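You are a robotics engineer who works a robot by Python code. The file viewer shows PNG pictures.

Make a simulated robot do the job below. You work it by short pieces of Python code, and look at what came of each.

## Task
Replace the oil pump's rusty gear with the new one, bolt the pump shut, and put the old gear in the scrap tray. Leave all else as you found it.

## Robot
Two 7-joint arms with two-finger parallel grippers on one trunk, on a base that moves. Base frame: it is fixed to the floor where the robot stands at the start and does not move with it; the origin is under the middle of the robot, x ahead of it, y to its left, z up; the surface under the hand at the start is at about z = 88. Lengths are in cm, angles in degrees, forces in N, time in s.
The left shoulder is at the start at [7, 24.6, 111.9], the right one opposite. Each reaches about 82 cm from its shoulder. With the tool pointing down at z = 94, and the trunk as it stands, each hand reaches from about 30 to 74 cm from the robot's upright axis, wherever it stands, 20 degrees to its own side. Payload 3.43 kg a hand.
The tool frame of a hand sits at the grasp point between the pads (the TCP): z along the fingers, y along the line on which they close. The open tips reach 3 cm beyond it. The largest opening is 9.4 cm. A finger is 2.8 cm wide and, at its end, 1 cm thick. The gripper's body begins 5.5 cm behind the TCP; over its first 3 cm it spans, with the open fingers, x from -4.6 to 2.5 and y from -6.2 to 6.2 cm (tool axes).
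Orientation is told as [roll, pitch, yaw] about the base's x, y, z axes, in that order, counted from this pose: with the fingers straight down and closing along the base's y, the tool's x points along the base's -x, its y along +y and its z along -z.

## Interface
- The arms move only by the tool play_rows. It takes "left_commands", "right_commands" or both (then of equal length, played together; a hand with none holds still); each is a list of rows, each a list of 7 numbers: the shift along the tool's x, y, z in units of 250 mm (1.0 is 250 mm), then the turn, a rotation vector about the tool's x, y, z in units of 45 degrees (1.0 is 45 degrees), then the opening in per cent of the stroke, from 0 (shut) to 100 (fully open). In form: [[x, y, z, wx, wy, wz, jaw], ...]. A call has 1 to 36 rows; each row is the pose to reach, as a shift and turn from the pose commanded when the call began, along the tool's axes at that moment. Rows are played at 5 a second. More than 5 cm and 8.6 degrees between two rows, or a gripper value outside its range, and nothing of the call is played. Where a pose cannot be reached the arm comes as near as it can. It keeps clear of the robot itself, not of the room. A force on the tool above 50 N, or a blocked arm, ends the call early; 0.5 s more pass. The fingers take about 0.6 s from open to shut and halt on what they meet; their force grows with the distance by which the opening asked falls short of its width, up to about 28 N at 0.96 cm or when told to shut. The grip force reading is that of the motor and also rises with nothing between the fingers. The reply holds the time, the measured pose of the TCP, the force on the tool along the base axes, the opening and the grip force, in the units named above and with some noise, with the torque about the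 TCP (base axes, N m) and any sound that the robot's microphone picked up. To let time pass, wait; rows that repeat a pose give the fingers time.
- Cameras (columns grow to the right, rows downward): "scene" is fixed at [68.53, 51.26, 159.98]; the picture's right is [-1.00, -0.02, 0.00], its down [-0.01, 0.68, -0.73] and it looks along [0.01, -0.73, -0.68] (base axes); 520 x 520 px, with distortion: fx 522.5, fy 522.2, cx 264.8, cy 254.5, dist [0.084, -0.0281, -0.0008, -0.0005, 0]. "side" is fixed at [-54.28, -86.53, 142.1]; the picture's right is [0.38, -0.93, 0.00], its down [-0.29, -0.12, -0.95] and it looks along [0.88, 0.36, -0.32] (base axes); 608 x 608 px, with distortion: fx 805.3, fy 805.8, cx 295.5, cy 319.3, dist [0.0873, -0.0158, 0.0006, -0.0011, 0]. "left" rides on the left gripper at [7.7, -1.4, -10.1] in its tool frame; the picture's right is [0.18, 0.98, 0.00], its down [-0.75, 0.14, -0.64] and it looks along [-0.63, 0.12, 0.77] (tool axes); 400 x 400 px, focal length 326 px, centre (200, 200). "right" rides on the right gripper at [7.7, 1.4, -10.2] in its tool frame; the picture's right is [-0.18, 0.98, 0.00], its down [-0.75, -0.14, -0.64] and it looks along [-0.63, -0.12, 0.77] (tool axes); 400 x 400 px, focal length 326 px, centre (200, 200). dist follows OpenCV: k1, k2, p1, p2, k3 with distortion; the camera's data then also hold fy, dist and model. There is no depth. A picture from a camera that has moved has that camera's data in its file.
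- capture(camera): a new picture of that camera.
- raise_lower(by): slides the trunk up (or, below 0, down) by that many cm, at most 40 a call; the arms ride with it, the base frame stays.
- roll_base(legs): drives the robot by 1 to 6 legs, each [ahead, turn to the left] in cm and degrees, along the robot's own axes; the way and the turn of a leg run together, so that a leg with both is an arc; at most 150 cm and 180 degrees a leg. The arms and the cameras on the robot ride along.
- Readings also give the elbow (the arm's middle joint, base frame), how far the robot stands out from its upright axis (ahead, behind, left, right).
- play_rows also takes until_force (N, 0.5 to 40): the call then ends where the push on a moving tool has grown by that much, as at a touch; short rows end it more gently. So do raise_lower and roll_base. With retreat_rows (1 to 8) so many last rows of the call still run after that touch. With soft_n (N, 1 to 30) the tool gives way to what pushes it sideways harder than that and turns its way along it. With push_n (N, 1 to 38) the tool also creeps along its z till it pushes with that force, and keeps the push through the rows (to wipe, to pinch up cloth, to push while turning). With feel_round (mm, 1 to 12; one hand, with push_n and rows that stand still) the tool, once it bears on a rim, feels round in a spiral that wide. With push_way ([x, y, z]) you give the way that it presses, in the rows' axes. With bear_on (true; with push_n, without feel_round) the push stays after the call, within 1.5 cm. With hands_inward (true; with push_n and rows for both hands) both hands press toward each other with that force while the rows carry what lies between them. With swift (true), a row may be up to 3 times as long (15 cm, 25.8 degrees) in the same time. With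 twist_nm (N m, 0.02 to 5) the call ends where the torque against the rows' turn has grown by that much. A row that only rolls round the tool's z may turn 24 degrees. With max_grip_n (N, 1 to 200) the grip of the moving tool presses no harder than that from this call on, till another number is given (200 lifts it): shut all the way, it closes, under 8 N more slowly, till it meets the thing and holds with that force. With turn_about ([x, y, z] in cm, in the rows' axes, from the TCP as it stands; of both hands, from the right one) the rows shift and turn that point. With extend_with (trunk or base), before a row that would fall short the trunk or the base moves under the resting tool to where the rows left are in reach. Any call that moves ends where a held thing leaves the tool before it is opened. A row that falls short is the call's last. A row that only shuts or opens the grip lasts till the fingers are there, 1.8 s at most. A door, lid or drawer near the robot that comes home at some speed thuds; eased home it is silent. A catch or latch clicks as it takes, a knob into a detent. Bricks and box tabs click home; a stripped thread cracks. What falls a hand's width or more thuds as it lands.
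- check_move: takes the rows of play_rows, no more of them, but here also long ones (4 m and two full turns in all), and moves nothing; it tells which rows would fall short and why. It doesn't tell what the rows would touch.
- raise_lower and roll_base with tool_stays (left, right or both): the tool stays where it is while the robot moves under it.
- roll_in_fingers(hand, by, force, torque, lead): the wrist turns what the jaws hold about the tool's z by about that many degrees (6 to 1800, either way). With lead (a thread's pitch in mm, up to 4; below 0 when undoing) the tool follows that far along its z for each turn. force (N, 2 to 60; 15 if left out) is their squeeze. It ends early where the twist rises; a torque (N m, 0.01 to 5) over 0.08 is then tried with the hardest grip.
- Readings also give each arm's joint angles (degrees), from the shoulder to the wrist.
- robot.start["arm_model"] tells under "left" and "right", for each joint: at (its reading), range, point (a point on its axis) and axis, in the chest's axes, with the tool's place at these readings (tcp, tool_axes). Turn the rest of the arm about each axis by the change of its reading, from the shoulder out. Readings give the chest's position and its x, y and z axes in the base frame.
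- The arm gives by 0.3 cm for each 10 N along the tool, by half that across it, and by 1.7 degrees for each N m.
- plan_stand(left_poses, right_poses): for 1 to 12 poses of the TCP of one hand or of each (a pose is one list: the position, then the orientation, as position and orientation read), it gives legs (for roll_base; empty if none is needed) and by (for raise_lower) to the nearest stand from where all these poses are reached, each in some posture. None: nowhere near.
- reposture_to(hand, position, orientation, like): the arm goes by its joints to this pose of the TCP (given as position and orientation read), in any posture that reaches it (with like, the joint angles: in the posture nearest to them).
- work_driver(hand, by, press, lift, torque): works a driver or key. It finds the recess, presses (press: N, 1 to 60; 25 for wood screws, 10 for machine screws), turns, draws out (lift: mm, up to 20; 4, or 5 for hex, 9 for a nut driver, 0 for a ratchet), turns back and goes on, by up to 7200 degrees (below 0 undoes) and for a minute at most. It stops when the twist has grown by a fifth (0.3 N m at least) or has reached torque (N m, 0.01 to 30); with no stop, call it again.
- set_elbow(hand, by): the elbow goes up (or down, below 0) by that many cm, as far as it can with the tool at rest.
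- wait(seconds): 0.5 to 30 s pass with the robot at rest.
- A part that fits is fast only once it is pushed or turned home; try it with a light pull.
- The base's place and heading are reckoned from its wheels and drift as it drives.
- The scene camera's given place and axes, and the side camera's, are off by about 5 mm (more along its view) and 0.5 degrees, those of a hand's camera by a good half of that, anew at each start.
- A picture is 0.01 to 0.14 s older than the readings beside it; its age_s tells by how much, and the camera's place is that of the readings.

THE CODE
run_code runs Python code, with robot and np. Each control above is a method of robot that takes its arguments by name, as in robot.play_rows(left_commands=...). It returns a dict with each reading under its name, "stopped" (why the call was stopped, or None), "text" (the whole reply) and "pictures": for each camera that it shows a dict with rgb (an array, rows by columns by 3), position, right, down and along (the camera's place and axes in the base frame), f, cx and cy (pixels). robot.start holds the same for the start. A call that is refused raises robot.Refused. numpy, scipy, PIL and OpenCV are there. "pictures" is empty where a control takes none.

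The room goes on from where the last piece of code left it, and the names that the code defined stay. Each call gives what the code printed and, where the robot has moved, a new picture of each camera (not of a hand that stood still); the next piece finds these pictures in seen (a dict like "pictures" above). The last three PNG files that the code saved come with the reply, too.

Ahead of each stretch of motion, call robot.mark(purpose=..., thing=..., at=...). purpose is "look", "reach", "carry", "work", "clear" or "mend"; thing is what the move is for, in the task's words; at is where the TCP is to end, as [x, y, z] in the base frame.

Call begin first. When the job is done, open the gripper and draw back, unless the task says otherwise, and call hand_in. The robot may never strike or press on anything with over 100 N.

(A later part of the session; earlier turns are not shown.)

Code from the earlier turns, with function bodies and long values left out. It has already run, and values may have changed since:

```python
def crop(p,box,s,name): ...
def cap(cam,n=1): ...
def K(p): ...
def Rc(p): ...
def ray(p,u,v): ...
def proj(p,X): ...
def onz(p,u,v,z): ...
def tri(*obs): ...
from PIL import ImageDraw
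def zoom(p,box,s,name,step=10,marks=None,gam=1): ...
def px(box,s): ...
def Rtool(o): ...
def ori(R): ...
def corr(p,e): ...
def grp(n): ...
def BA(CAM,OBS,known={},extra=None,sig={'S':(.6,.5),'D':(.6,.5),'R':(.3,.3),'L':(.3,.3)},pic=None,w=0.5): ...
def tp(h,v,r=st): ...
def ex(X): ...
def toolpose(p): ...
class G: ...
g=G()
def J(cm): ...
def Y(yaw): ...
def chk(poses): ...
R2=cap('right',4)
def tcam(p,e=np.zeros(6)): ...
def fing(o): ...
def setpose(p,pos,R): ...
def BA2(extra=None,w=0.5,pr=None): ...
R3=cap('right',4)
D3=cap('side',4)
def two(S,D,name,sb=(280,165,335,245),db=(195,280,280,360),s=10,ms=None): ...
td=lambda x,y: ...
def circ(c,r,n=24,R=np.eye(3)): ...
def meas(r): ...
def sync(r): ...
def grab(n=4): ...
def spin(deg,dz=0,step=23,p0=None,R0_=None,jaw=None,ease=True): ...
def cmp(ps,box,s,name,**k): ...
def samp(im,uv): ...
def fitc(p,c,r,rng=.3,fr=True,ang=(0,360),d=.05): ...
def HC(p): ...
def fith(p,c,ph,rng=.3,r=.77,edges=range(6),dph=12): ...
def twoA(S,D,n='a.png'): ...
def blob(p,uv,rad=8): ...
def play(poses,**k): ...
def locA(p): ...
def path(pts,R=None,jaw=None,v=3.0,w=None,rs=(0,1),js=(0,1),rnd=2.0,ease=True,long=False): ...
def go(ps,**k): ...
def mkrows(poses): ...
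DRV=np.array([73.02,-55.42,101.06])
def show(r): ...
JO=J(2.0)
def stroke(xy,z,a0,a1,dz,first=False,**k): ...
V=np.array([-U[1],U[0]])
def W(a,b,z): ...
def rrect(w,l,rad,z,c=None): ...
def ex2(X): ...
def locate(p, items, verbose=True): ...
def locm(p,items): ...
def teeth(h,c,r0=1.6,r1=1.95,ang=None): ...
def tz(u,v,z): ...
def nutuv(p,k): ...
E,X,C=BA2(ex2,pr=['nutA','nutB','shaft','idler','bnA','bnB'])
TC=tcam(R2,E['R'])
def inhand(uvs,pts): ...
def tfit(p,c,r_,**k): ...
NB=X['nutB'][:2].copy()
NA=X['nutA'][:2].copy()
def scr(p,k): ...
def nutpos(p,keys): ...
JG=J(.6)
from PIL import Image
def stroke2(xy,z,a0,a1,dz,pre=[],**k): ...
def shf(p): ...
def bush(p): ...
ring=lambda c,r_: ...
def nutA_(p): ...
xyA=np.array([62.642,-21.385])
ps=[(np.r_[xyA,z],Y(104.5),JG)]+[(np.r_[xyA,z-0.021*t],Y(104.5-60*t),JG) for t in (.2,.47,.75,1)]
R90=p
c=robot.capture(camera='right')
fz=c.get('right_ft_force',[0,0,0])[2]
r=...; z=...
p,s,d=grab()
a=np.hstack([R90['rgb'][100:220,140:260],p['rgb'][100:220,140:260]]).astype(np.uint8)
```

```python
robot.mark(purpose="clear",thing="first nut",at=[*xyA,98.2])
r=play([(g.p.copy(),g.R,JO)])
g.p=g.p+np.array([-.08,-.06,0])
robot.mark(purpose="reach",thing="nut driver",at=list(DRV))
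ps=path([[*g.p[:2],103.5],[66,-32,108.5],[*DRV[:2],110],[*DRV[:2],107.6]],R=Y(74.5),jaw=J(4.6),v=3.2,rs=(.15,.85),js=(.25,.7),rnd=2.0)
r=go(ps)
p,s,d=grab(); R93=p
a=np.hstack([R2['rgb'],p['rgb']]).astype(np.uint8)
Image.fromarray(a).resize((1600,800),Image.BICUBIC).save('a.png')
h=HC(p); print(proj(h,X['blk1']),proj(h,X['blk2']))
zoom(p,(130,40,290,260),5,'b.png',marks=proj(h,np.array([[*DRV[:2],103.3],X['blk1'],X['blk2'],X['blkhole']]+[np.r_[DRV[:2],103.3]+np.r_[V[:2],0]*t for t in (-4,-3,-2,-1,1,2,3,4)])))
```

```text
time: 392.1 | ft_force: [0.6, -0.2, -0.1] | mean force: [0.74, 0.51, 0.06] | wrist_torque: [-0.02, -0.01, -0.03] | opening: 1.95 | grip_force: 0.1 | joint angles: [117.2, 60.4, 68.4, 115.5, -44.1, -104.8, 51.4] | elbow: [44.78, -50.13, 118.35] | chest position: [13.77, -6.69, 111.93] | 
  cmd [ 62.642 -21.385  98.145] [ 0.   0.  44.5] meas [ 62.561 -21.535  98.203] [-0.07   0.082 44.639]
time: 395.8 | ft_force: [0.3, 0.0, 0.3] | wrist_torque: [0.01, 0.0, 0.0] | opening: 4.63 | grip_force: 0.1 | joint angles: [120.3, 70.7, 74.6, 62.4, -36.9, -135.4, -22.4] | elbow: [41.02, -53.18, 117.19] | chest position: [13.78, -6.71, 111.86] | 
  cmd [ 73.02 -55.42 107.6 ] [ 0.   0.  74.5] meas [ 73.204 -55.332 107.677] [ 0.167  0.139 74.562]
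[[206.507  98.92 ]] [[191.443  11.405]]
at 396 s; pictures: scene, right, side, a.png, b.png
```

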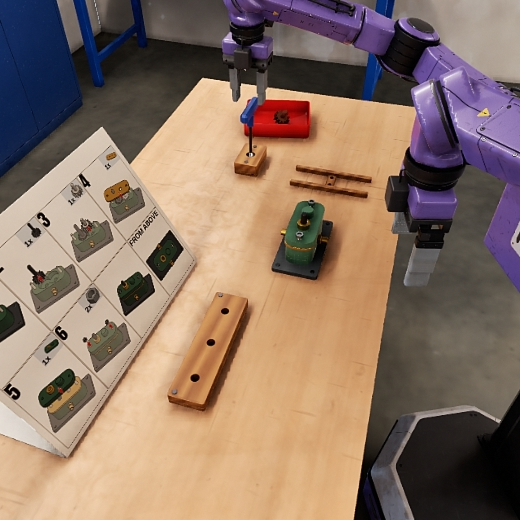

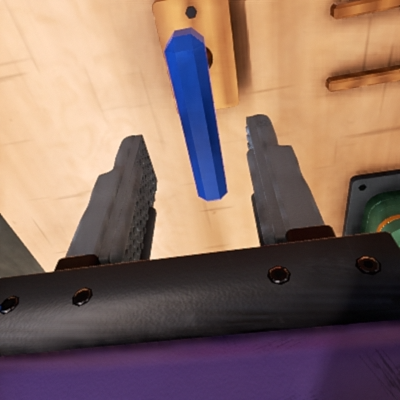

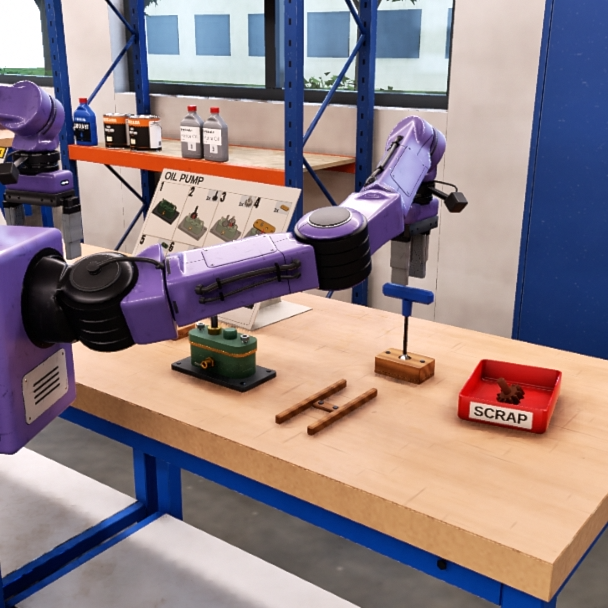

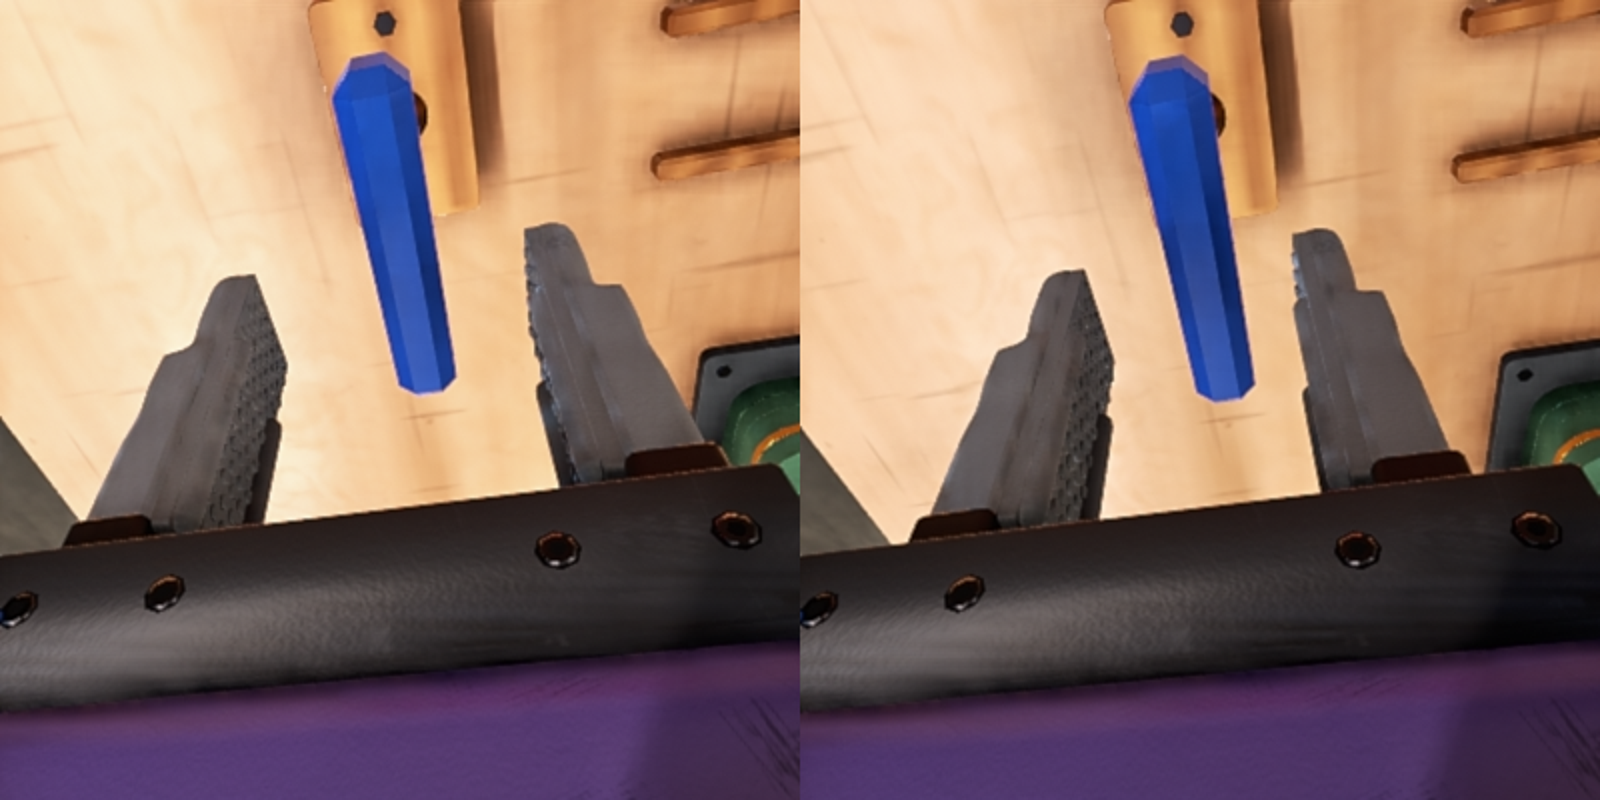

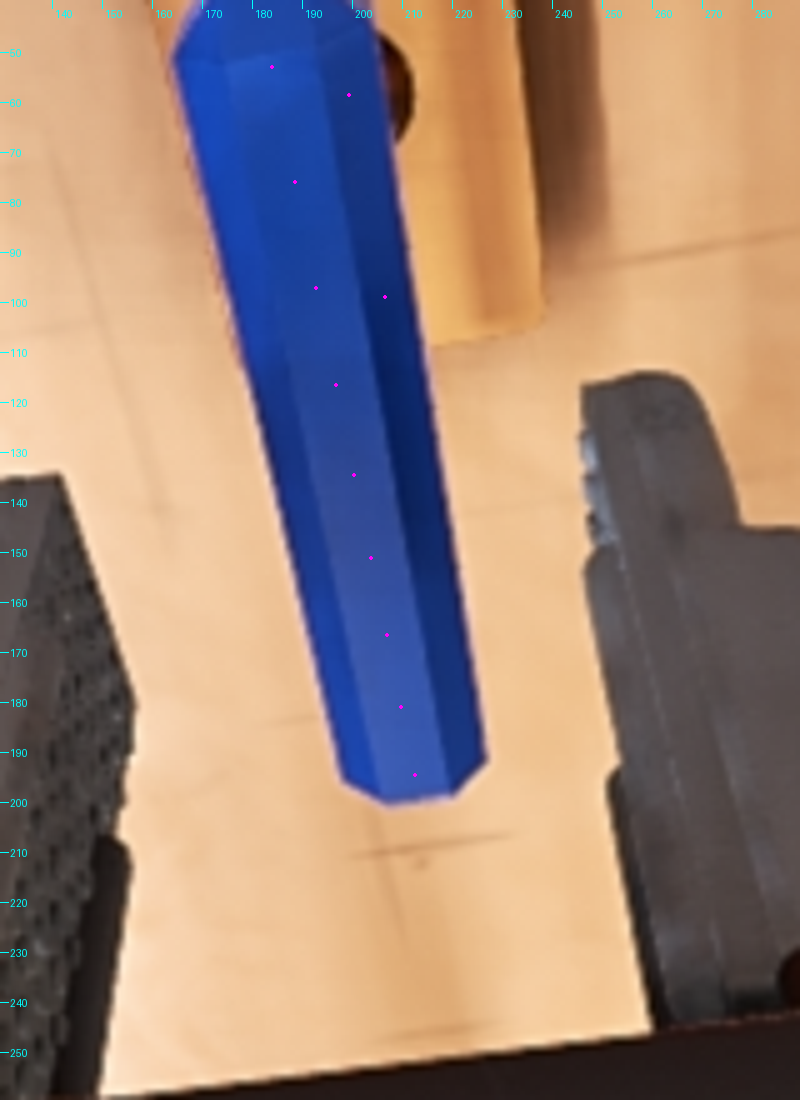

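```python
h=HC(p); cs=np.array([onz(h,u,v,103.3) for u,v in [(174.7,52),(192.3,49.5),(219.5,198),(206.5,199.7)]]); print(cs,cs.mean(0))
xy=np.array([72.97,-55.40])
r=go(path([[*xy,104.5],[*xy,101.02]],jaw=J(3.2),v=1.6,js=(.3,1)),until_force=6)
p,s,d=grab(); R94=p
a=np.hstack([R3['rgb'],p['rgb']]).astype(np.uint8)
Image.fromarray(a).resize((1600,800),Image.BICUBIC).save('a.png')
a=np.hstack([D3['rgb'][255:385,365:450],d['rgb'][255:385,365:450]]).astype(np.uint8)
Image.fromarray(a).resize((170*7,130*7),Image.BICUBIC).save('b.png')
```

```text
[[ 72.301 -59.485 103.3  ]
 [ 71.571 -59.245 103.3  ]
 [ 73.816 -51.133 103.3  ]
 [ 74.565 -51.351 103.3  ]] [ 73.063 -55.303 103.3  ]
time: 399.0 | ft_force: [0.9, -0.4, -0.6] | wrist_torque: [0.01, 0.01, 0.02] | opening: 3.25 | grip_force: 0.1 | joint angles: [110.0, 75.6, 78.6, 68.7, -45.5, -123.4, -28.0] | elbow: [39.76, -54.66, 114.69] | chest position: [13.67, -6.64, 111.99] | 
  cmd [ 72.97 -55.4  101.02] [ 0.   0.  74.5] meas [ 72.946 -55.329 101.08 ] [ 0.147  0.157 74.483]
at 399 s; pictures: scene, right, side, a.png, b.png
```

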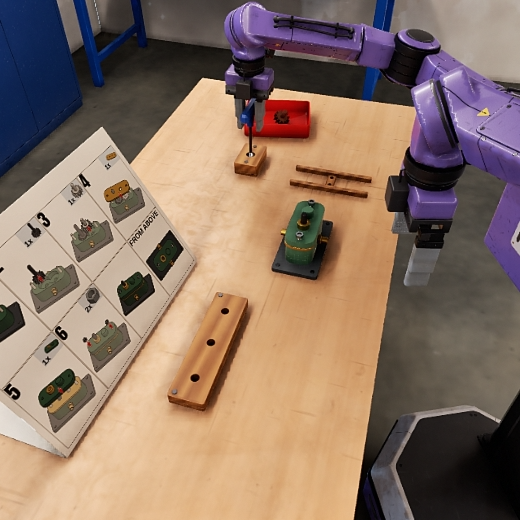

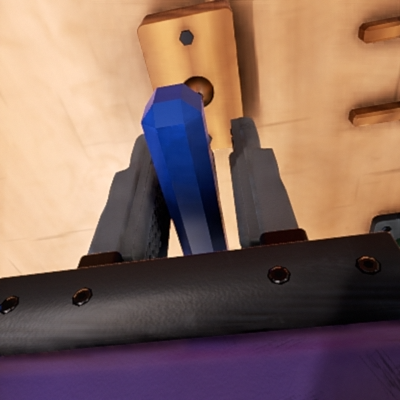

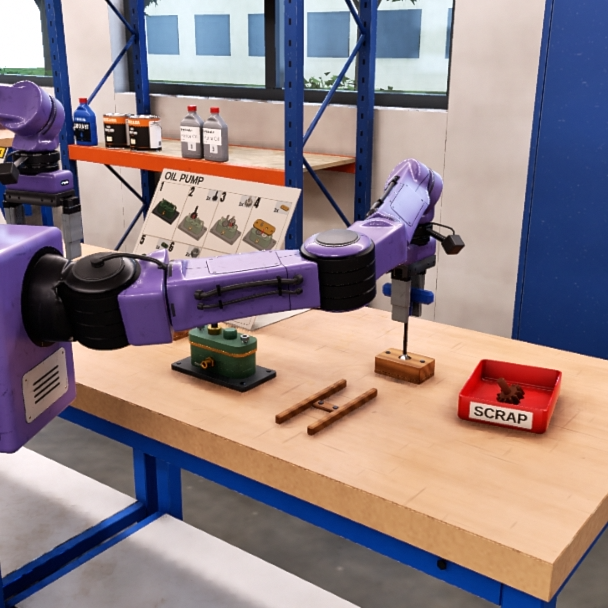

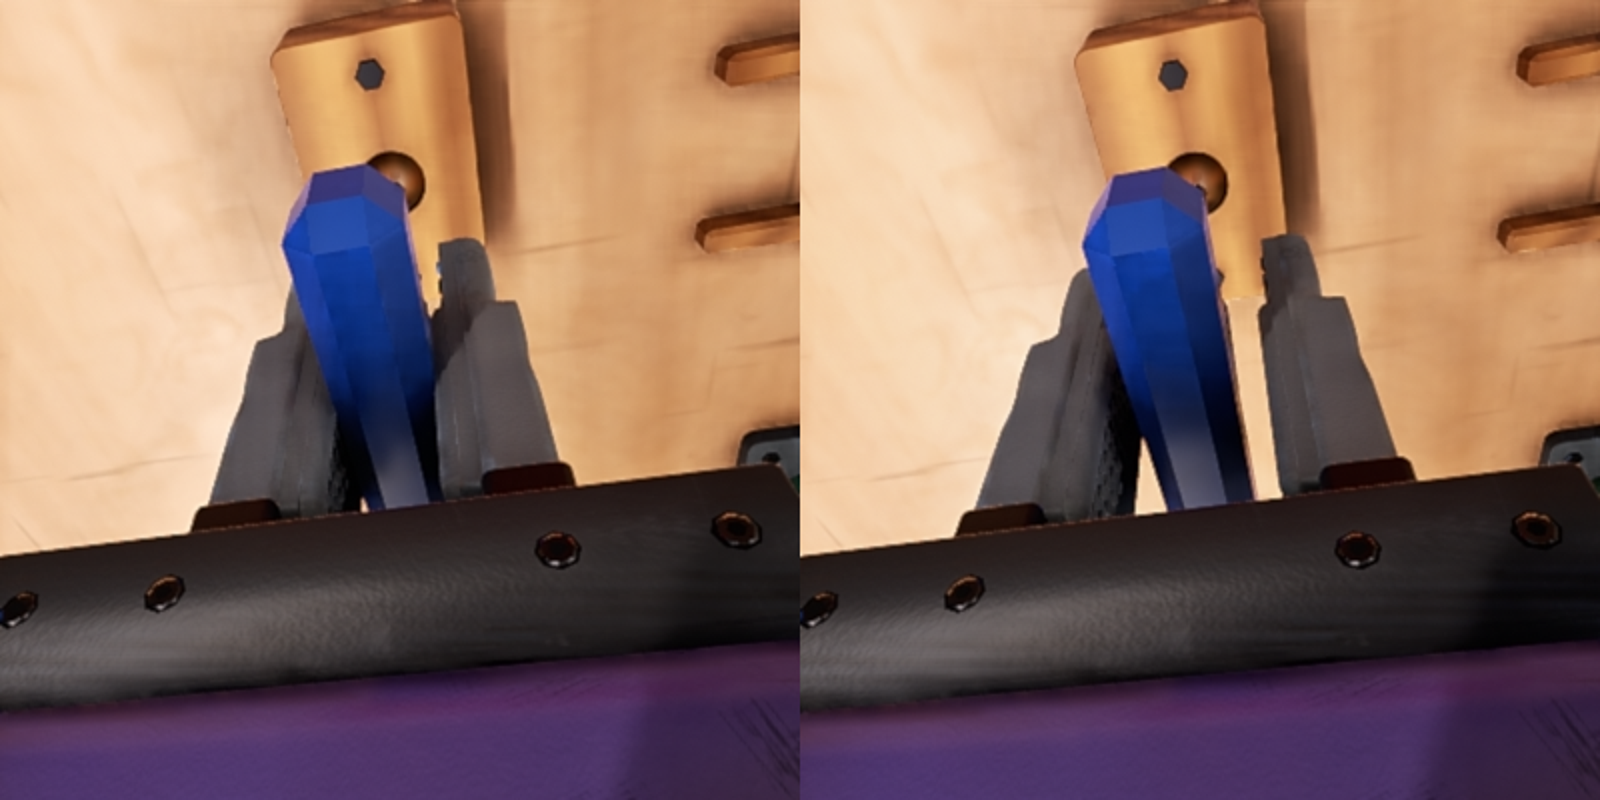

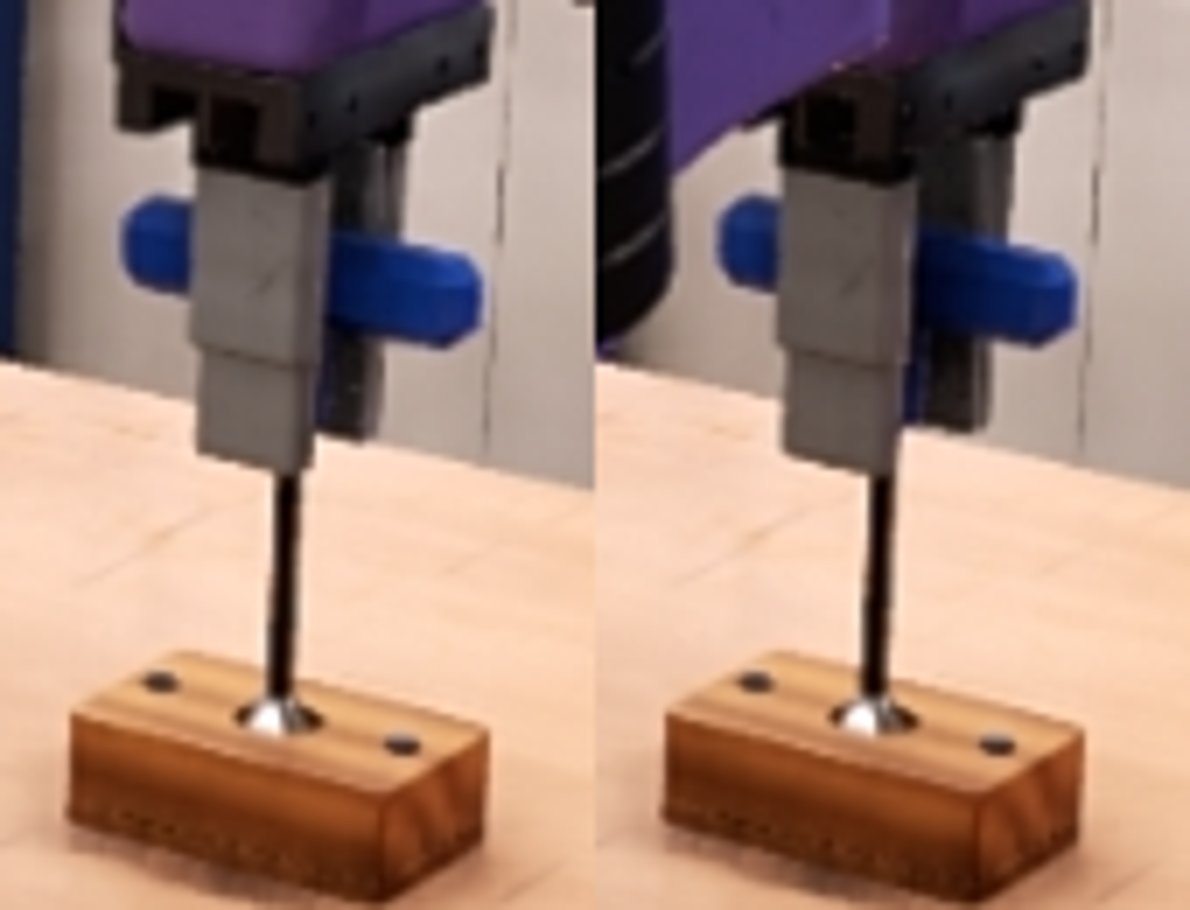

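```python
r=play([(g.p.copy(),g.R,0)])
p,s,d=grab(); R95,S95,D95=p,s,d
assert r['right_grip_force']>24
DRV2=g.m[0].copy()
robot.mark(purpose="carry",thing="nut driver onto the second nut",at=[*NB,107.5])
ps=path([[*g.p[:2],107],[68,-46,111],[*NB,111],[*NB,109.4]],R=Y(194.5),v=2.6,rs=(.2,.95),rnd=2.0)
ps+=[(np.r_[NB,z],Y(194.5),0) for z in (109.15,108.95,108.85)]
print(len(ps))
r=go(ps)
p,s,d=grab(6); R96,S96,D96=p,s,d
zoom(s,(280,150,340,230),11,'a.png',marks=proj(C['S'],np.array([[*NB,z] for z in (95.9,96.3,97,98,99,100,102,104)])))
zoom(d,(215,285,275,355),12,'b.png',marks=proj(C['D'],np.array([[*NB,z] for z in (95.9,96.3,97,98,99,100,102,104)])))
h=HC(p)
for k in ('p_farA','p_nearA','p_farB','p_nearB','shaft','boss','nutB'): print(k,proj(h,X[k]))
```

```text
time: 399.6 | ft_force: [-0.2, -0.8, 0.5] | mean force: [0.24, 0.36, 0.18] | wrist_torque: [0.0, 0.01, 0.0] | opening: 2.18 | grip_force: 27.9 | joint angles: [109.9, 75.6, 78.6, 68.6, -45.5, -123.4, -28.1] | elbow: [39.72, -54.59, 114.78] | chest position: [13.67, -6.62, 111.99] | 
  cmd [ 72.97 -55.4  101.02] [ 0.   0.  74.5] meas [ 72.955 -55.341 101.071] [ 0.162  0.143 74.482]
25
time: 405.0 | ft_force: [-0.9, 0.3, -1.3] | wrist_torque: [0.01, 0.0, -0.01] | opening: 2.18 | grip_force: 28.1 | joint angles: [114.5, 76.1, 90.9, 115.9, -18.4, -141.1, -86.1] | elbow: [39.48, -54.94, 115.97] | chest position: [13.8, -6.63, 111.83] | 
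  cmd [ 59.939 -31.215 108.85 ] [   0.     0.  -165.5] meas [ 60.028 -31.215 108.762] [  -0.122   -0.179 -165.473]
p_farA [[ 52.59  -57.708]]
p_nearA [[47.86  38.032]]
p_farB [[238.579  18.851]]
p_nearB [[209.478  94.259]]
shaft [[93.377 53.067]]
boss [[152.969  63.753]]
nutB [[198.444  76.187]]
at 405 s; pictures: scene, right, side, a.png, b.png
```

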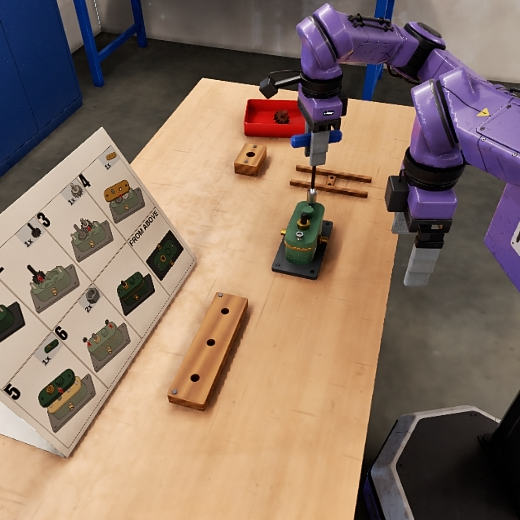

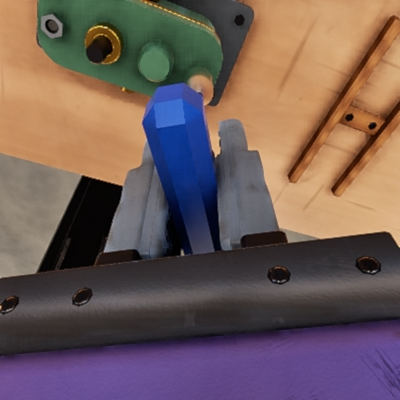

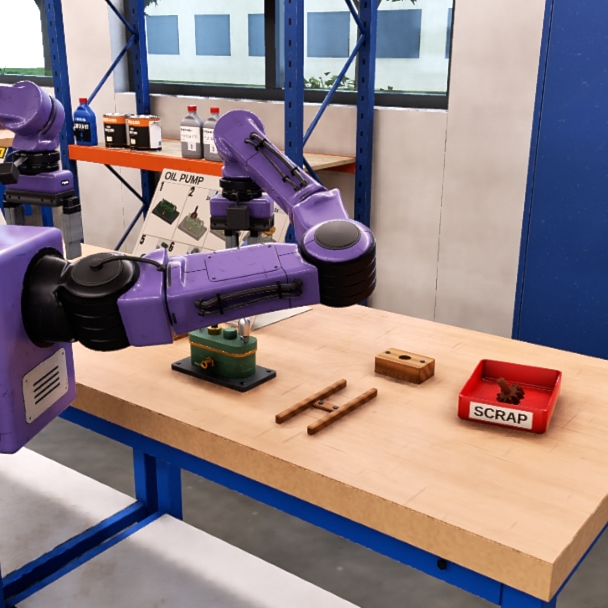

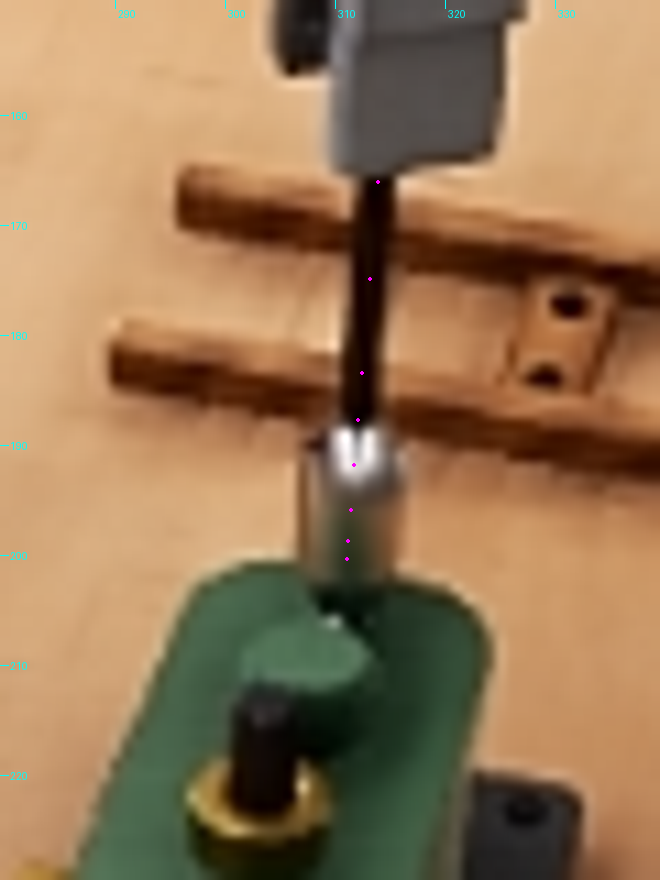

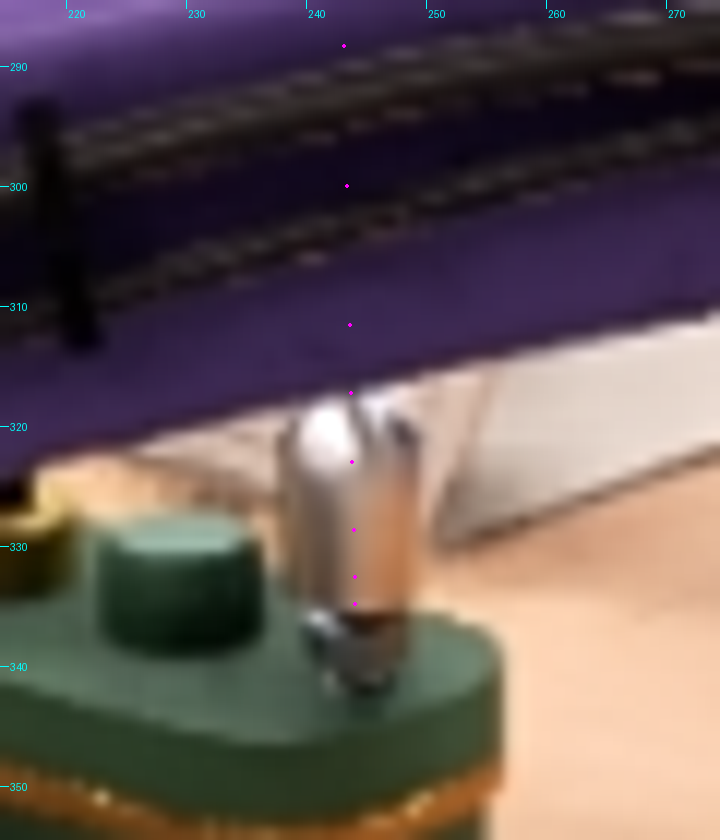

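```python
h=HC(p)
print('nut A',fith(h,np.r_[NA,95.85],45)[:3])
a_=shf(p); b_=bush(p)
q=locm(p,[('p_farB',scr(p,'p_farB')),('shaft',a_),(np.r_[X['shaft'][:2],95.95],b_)])
print('boss',fitc(h,X['boss'],1.0))
print('nominal tip',q+p['tR']@[0,0,12.6])
t=dict(TC); 
mk=np.vstack([proj(t,ring([0,0,12.6],.98)),proj(t,ring([0,0,10.8],.98))])
zoom(p,(175,55,225,115),14,'a.png',marks=mk)
a=np.hstack([D95['rgb'][312:350,228:260],d['rgb'][312:350,228:260]]).astype(np.uint8)
im=Image.fromarray(a).resize((64*22,38*22),Image.BICUBIC); dr=ImageDraw.Draw(im)
u=proj(C['D'],np.r_[NB,95.9])[0,0]
for o in (0,32): dr.line([(u+.5-228+o)*22,0,(u+.5-228+o)*22,900],fill=(255,0,255))
im.save('b.png')
a=np.hstack([S95['rgb'][176:214,295:327],s['rgb'][176:214,295:327]]).astype(np.uint8)
im=Image.fromarray(a).resize((64*22,38*22),Image.BICUBIC); dr=ImageDraw.Draw(im)
uu=proj(C['S'],np.array([[*NB,94],[*NB,102]]))
for o in (0,32): dr.line([(uu[0,0]+.5-295+o)*22,(uu[0,1]+.5-176)*22,(uu[1,0]+.5-295+o)*22,(uu[1,1]+.5-176)*22],fill=(255,0,255))
im.save('c.png')
```

```text
nut A (array([ 62.596, -21.468,  95.85 ]), np.float64(44.84505725582323), np.float64(0.7599484437946123))
  shaft [ 61.735 -24.615  97.974] 0.5268431112165375 6.376254266832732
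  bush [ 61.7   -24.664  95.95 ] 1.2118871442432613 8.673828606688728
locate [ 60.087 -31.155 108.771] d [0.06  0.06  0.009] res [ 0.072 -0.111  0.358  0.339 -0.484 -0.293]
boss (array([ 60.669, -28.093,  96.181]), np.float64(1.0470919886128585), np.float64(6.378429826824177))
nominal tip [ 60.043 -31.139  96.171]
at 405 s; pictures: a.png, b.png, c.png
```

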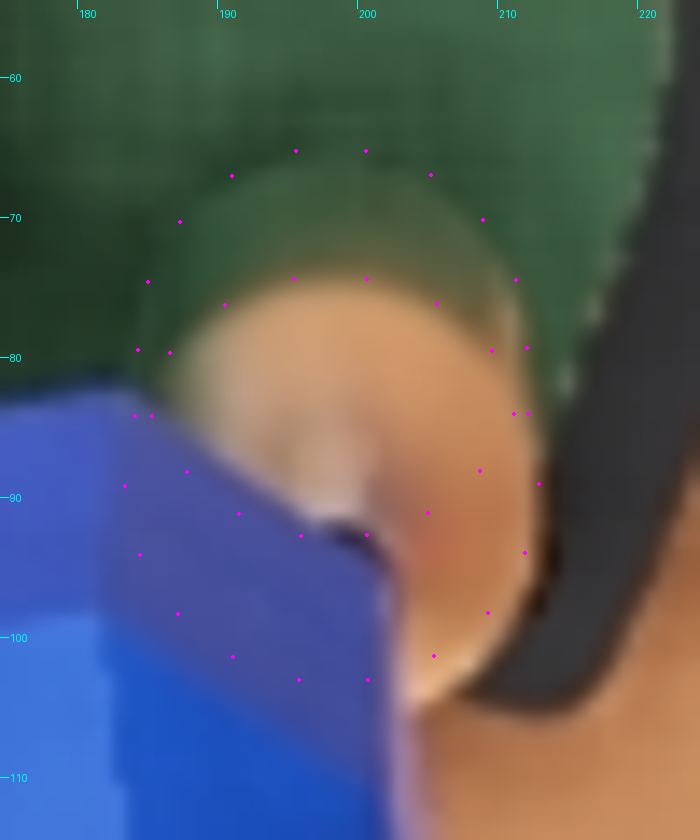

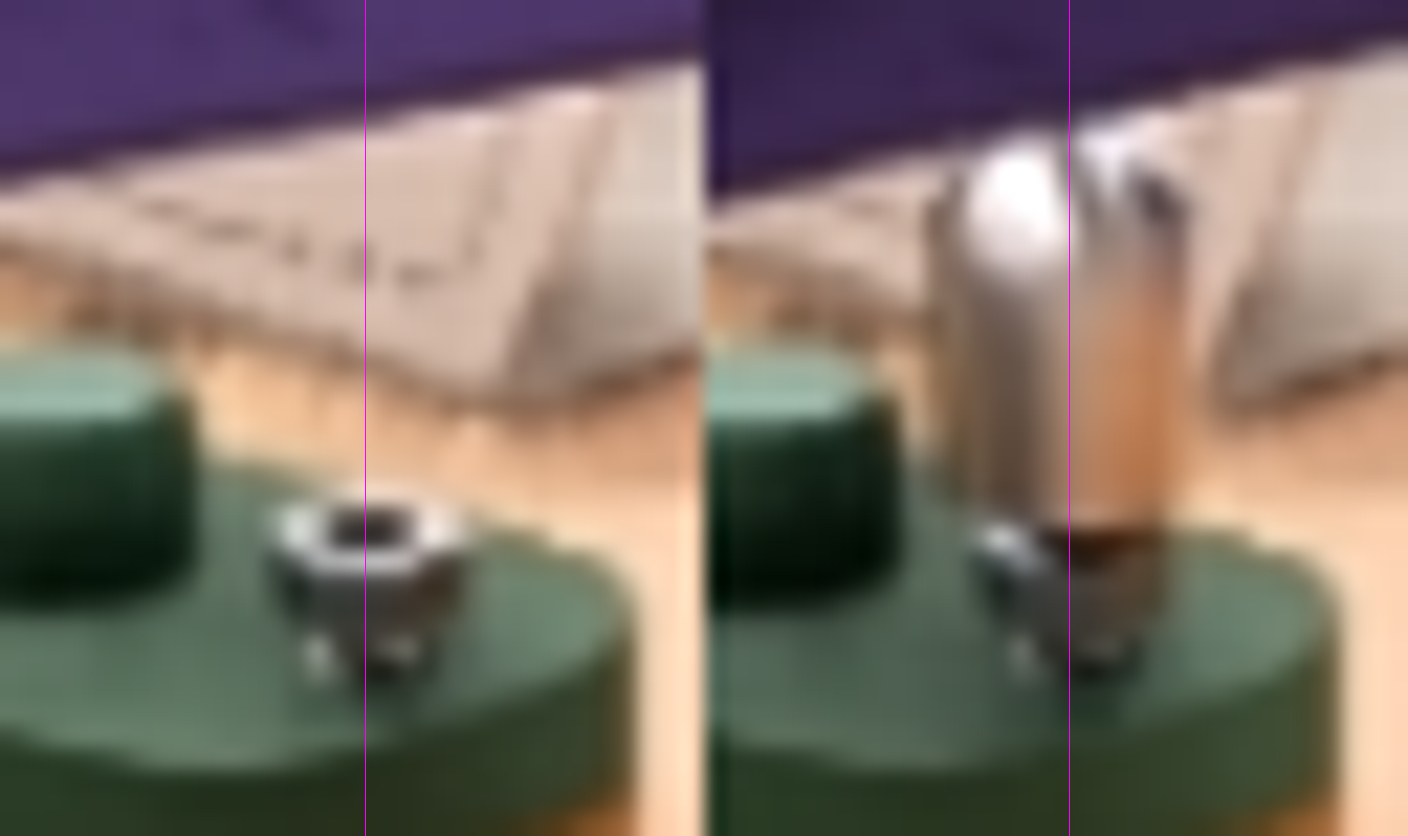

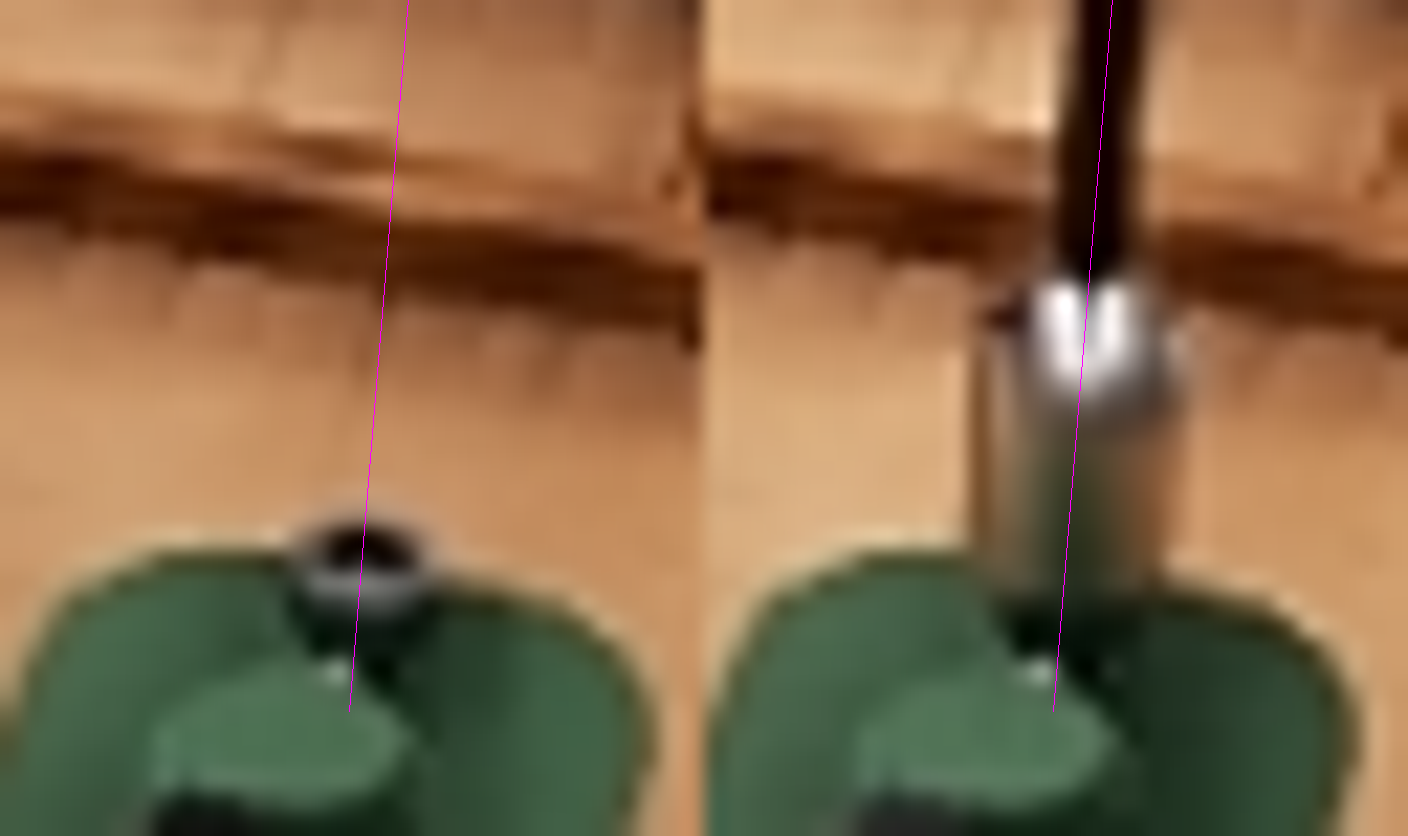

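```python
xy=g.p[:2]+np.array([-.035,-.095])
r=play([(np.r_[xy,z],g.R,0) for z in (108.78,108.62,108.4,108.15,107.9,107.7)],until_force=5)
p,s,d=grab(6); R97,S97,D97=p,s,d
def views(s,d,N,S_=None,D_=None):
    S_=S95 if S_ is None else S_; D_=D95 if D_ is None else D_
    ims=[]
    for cam,ref,now in (('D',D_,d),('S',S_,s)):
        u,v=proj(C[cam],np.r_[N,95.9])[0]; u0=int(u)-12; v0=int(v)-22
        a=np.hstack([ref['rgb'][v0:v0+36,u0:u0+24],now['rgb'][v0:v0+36,u0:u0+24]]).astype(np.uint8)
        im=Image.fromarray(a).resize((48*16,36*16),Image.BICUBIC); dr=ImageDraw.Draw(im)
        uu=proj(C[cam],np.array([[*N,94],[*N,102]]))
        for o in (0,24): dr.line([(uu[0,0]+.5-u0+o)*16,(uu[0,1]+.5-v0)*16,(uu[1,0]+.5-u0+o)*16,(uu[1,1]+.5-v0)*16],fill=(255,0,255))
        ims.append(np.array(im))
    Image.fromarray(np.hstack(ims)).save('a.png')
views(s,d,NB)
```

```text
time: 406.5 | ft_force: [0.3, 0.1, -1.4] | wrist_torque: [0.01, 0.03, 0.0] | opening: 2.18 | grip_force: 28.1 | joint angles: [112.9, 77.1, 90.9, 116.9, -21.1, -138.8, -88.2] | elbow: [38.75, -54.86, 115.32] | chest position: [13.8, -6.63, 111.83] | 
  cmd [ 59.904 -31.31  107.7  ] [   0.     0.  -165.5] meas [ 60.055 -31.237 107.611] [  -0.244   -0.244 -165.467]
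at 407 s; pictures: scene, right, side, a.png
```

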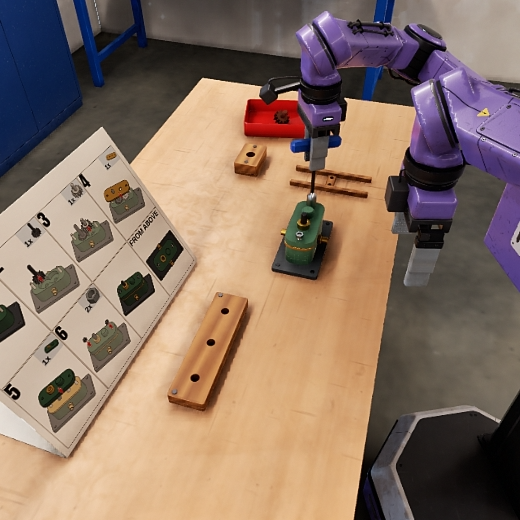

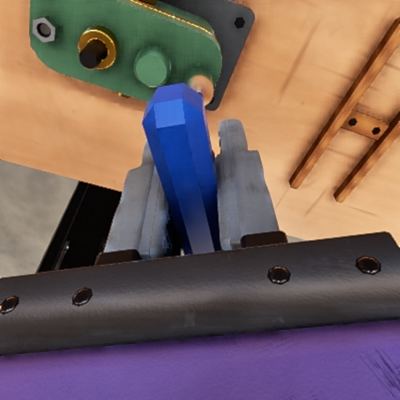

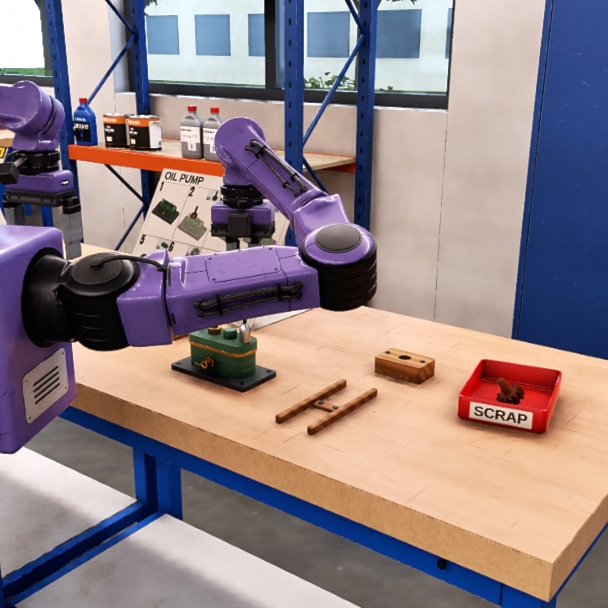

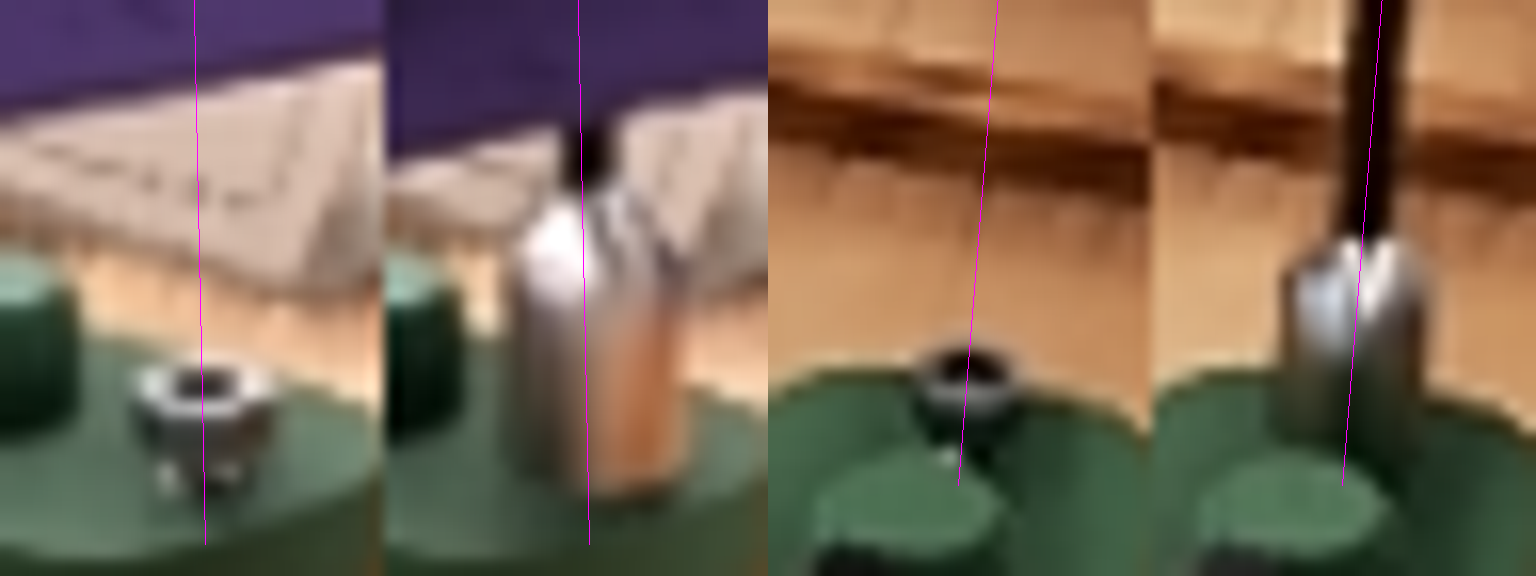

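```python
robot.mark(purpose="work",thing="second nut: run it down with the nut driver",at=[*NB,107.5])
def tipm(): return g.m[0]+g.m[1]@[0,0,12.6]
print('tip',tipm())
r=go(spin(-240,dz=.05),twist_nm=.35); print('tip',tipm())
p,s,d=grab(); R98,S98,D98=p,s,d
assert not r['stopped']
up=g.p+[0,0,1.15]
ps=[(g.p+[0,0,.55],g.R,0),(up,g.R,0)]+spin(301.5,p0=up)
r=go(ps); print('tip',tipm())
p,s,d=grab(6); R99,S99,D99=p,s,d
views(s,d,NB)
h=HC(p)
for k in ('p_farA','p_nearA','p_farB','p_nearB','shaft','boss','nutB'): print(k,proj(h,X[k]))
```

```text
tip [ 59.99  -31.199  95.012]
time: 409.5 | ft_force: [0.3, 1.0, -1.5] | wrist_torque: [0.09, -0.02, 0.01] | opening: 2.18 | grip_force: 28.3 | joint angles: [141.8, 75.0, 59.6, 116.9, -23.5, -128.5, 143.0] | elbow: [37.56, -55.03, 118.94] | chest position: [13.81, -6.64, 111.87] | 
  cmd [ 59.904 -31.31  107.75 ] [  0.    0.  -45.5] meas [ 59.922 -31.212 107.867] [ -0.279   0.314 -45.504]
tip [ 59.83  -31.206  95.267]
time: 413.4 | ft_force: [0.2, 0.2, -1.4] | wrist_torque: [-0.02, -0.02, -0.02] | opening: 2.18 | grip_force: 28.0 | joint angles: [99.5, 75.4, 107.7, 115.9, -14.6, -148.7, -140.6] | elbow: [40.05, -54.44, 114.03] | chest position: [13.81, -6.63, 111.83] | 
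  cmd [ 59.904 -31.31  108.9  ] [   0.    0. -104.] meas [ 59.998 -31.185 108.924] [   0.014   -0.189 -103.953]
tip [ 59.99  -31.226  96.324]
p_farA [[ 219.947 -169.847]]
p_nearA [[ 114.783 -145.262]]
p_farB [[238.5    69.483]]
p_nearB [[165.644  81.028]]
shaft [[177.207 -37.253]]
boss [[189.581  28.02 ]]
nutB [[197.545  74.934]]
at 413 s; pictures: scene, right, side, a.png
```

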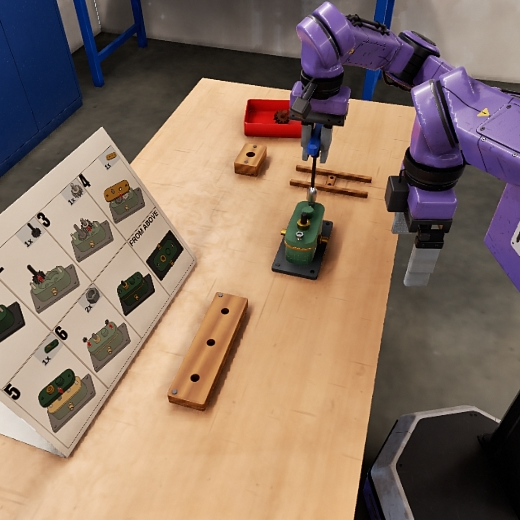

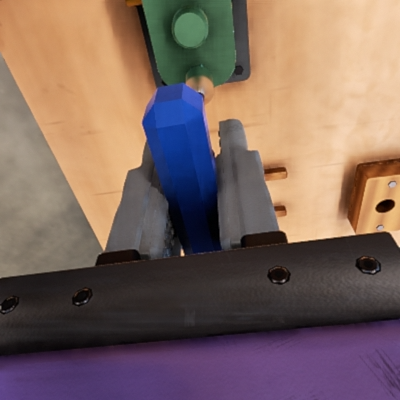

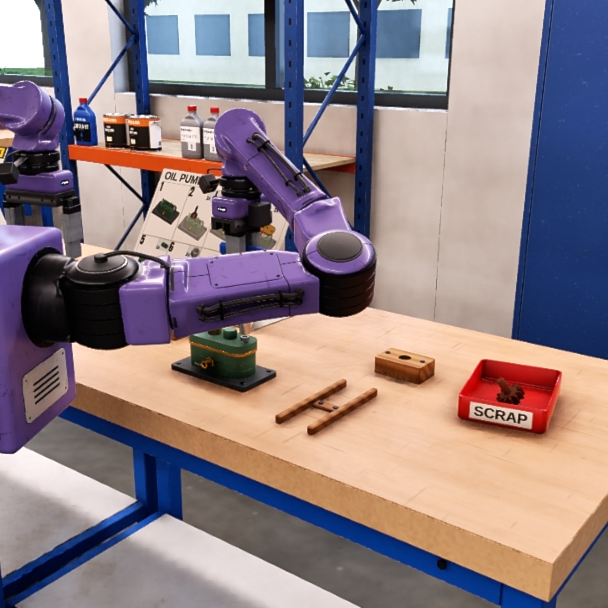

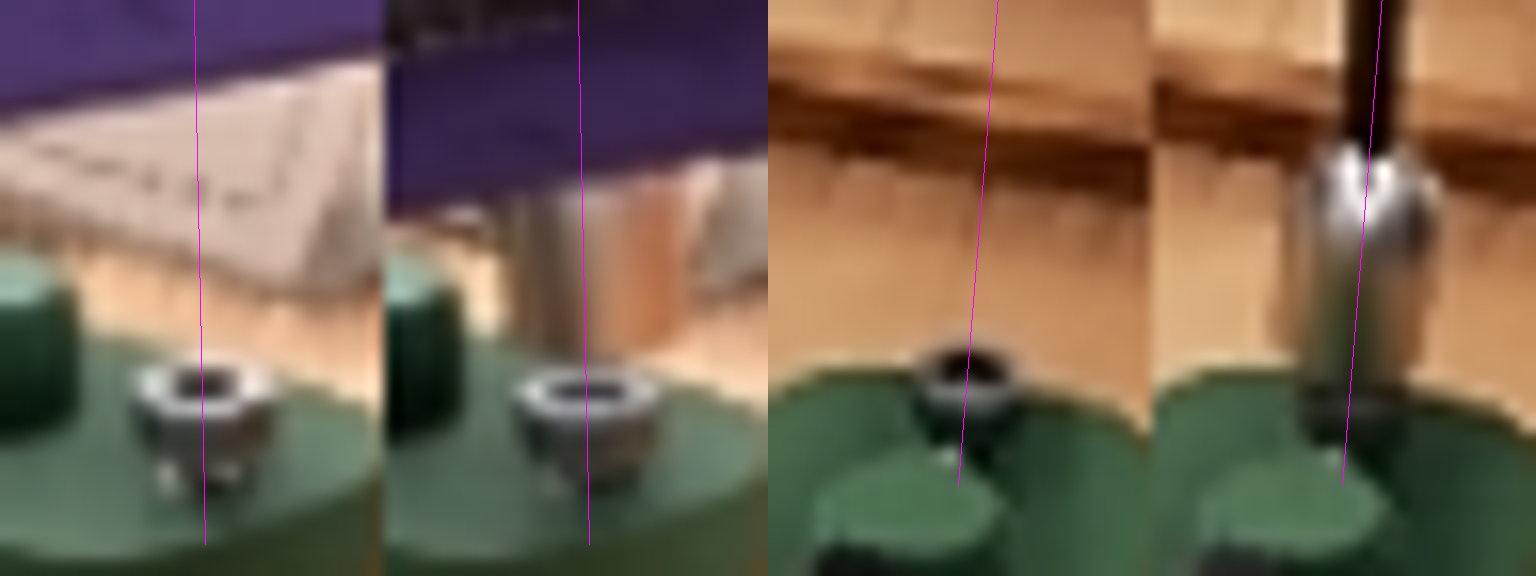

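```python
def seat(xy,z1,F=4):
    z0=g.p[2]; n=max(3,int(np.ceil((z0-z1)/.3)))
    r=play([(np.r_[xy,z0-.1],g.R,0)]+[(np.r_[xy,z],g.R,0) for z in np.linspace(z0-.1,z1,n+1)[1:]],until_force=F); print('tip',tipm()); return r
def back(lift,deg=301.5):
    up=g.p+[0,0,lift]; r=go([(g.p+[0,0,lift/2],g.R,0),(up,g.R,0)]+spin(deg,p0=up)); print('tip',tipm()); return r
xy=g.p[:2]+np.array([-.02,.06])
r=seat(xy,107.6)
if not r['stopped']:
    r=go(spin(-301.5,dz=-.15),twist_nm=.35); print('tip',tipm())
    if not r['stopped']: r=back(1.15)
p,s,d=grab(6); R100,S100,D100=p,s,d
views(s,d,NB)
```

```text
time: 415.1 | ft_force: [1.3, 1.5, -0.8] | wrist_torque: [0.19, -0.19, 0.0] | opening: 2.18 | grip_force: 28.6 | joint angles: [96.7, 76.8, 108.7, 117.6, -18.8, -144.8, -143.9] | elbow: [39.86, -54.76, 113.7] | chest position: [13.82, -6.61, 111.83] | 
  cmd [ 59.884 -31.25  107.6  ] [   0.    0. -104.] meas [ 59.718 -31.144 107.647] [   0.142    0.144 -104.031]
tip [ 59.756 -31.121  95.048]
time: 418.6 | ft_force: [-0.6, 0.1, -1.6] | wrist_torque: [0.03, 0.01, 0.04] | opening: 2.18 | grip_force: 28.2 | joint angles: [137.9, 75.9, 63.4, 117.3, -24.2, -129.2, 143.6] | elbow: [37.96, -55.09, 118.15] | chest position: [13.81, -6.63, 111.88] | 
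  cmd [ 59.884 -31.25  107.45 ] [  0.    0.  -45.5] meas [ 59.923 -31.219 107.396] [ -0.154   0.216 -45.251]
tip [ 59.865 -31.209  94.796]
time: 422.6 | ft_force: [0.3, 0.3, -1.6] | wrist_torque: [-0.02, -0.01, 0.03] | opening: 2.18 | grip_force: 27.4 | joint angles: [92.4, 74.9, 114.8, 116.1, -13.4, -151.8, -137.7] | elbow: [40.33, -54.28, 113.77] | chest position: [13.72, -6.72, 112.0] | 
  cmd [ 59.884 -31.25  108.6  ] [   0.    0. -104.] meas [ 60.016 -31.245 108.767] [  -0.187   -0.292 -104.06 ]
tip [ 59.96  -31.297  96.168]
at 423 s; pictures: scene, side, a.png
```

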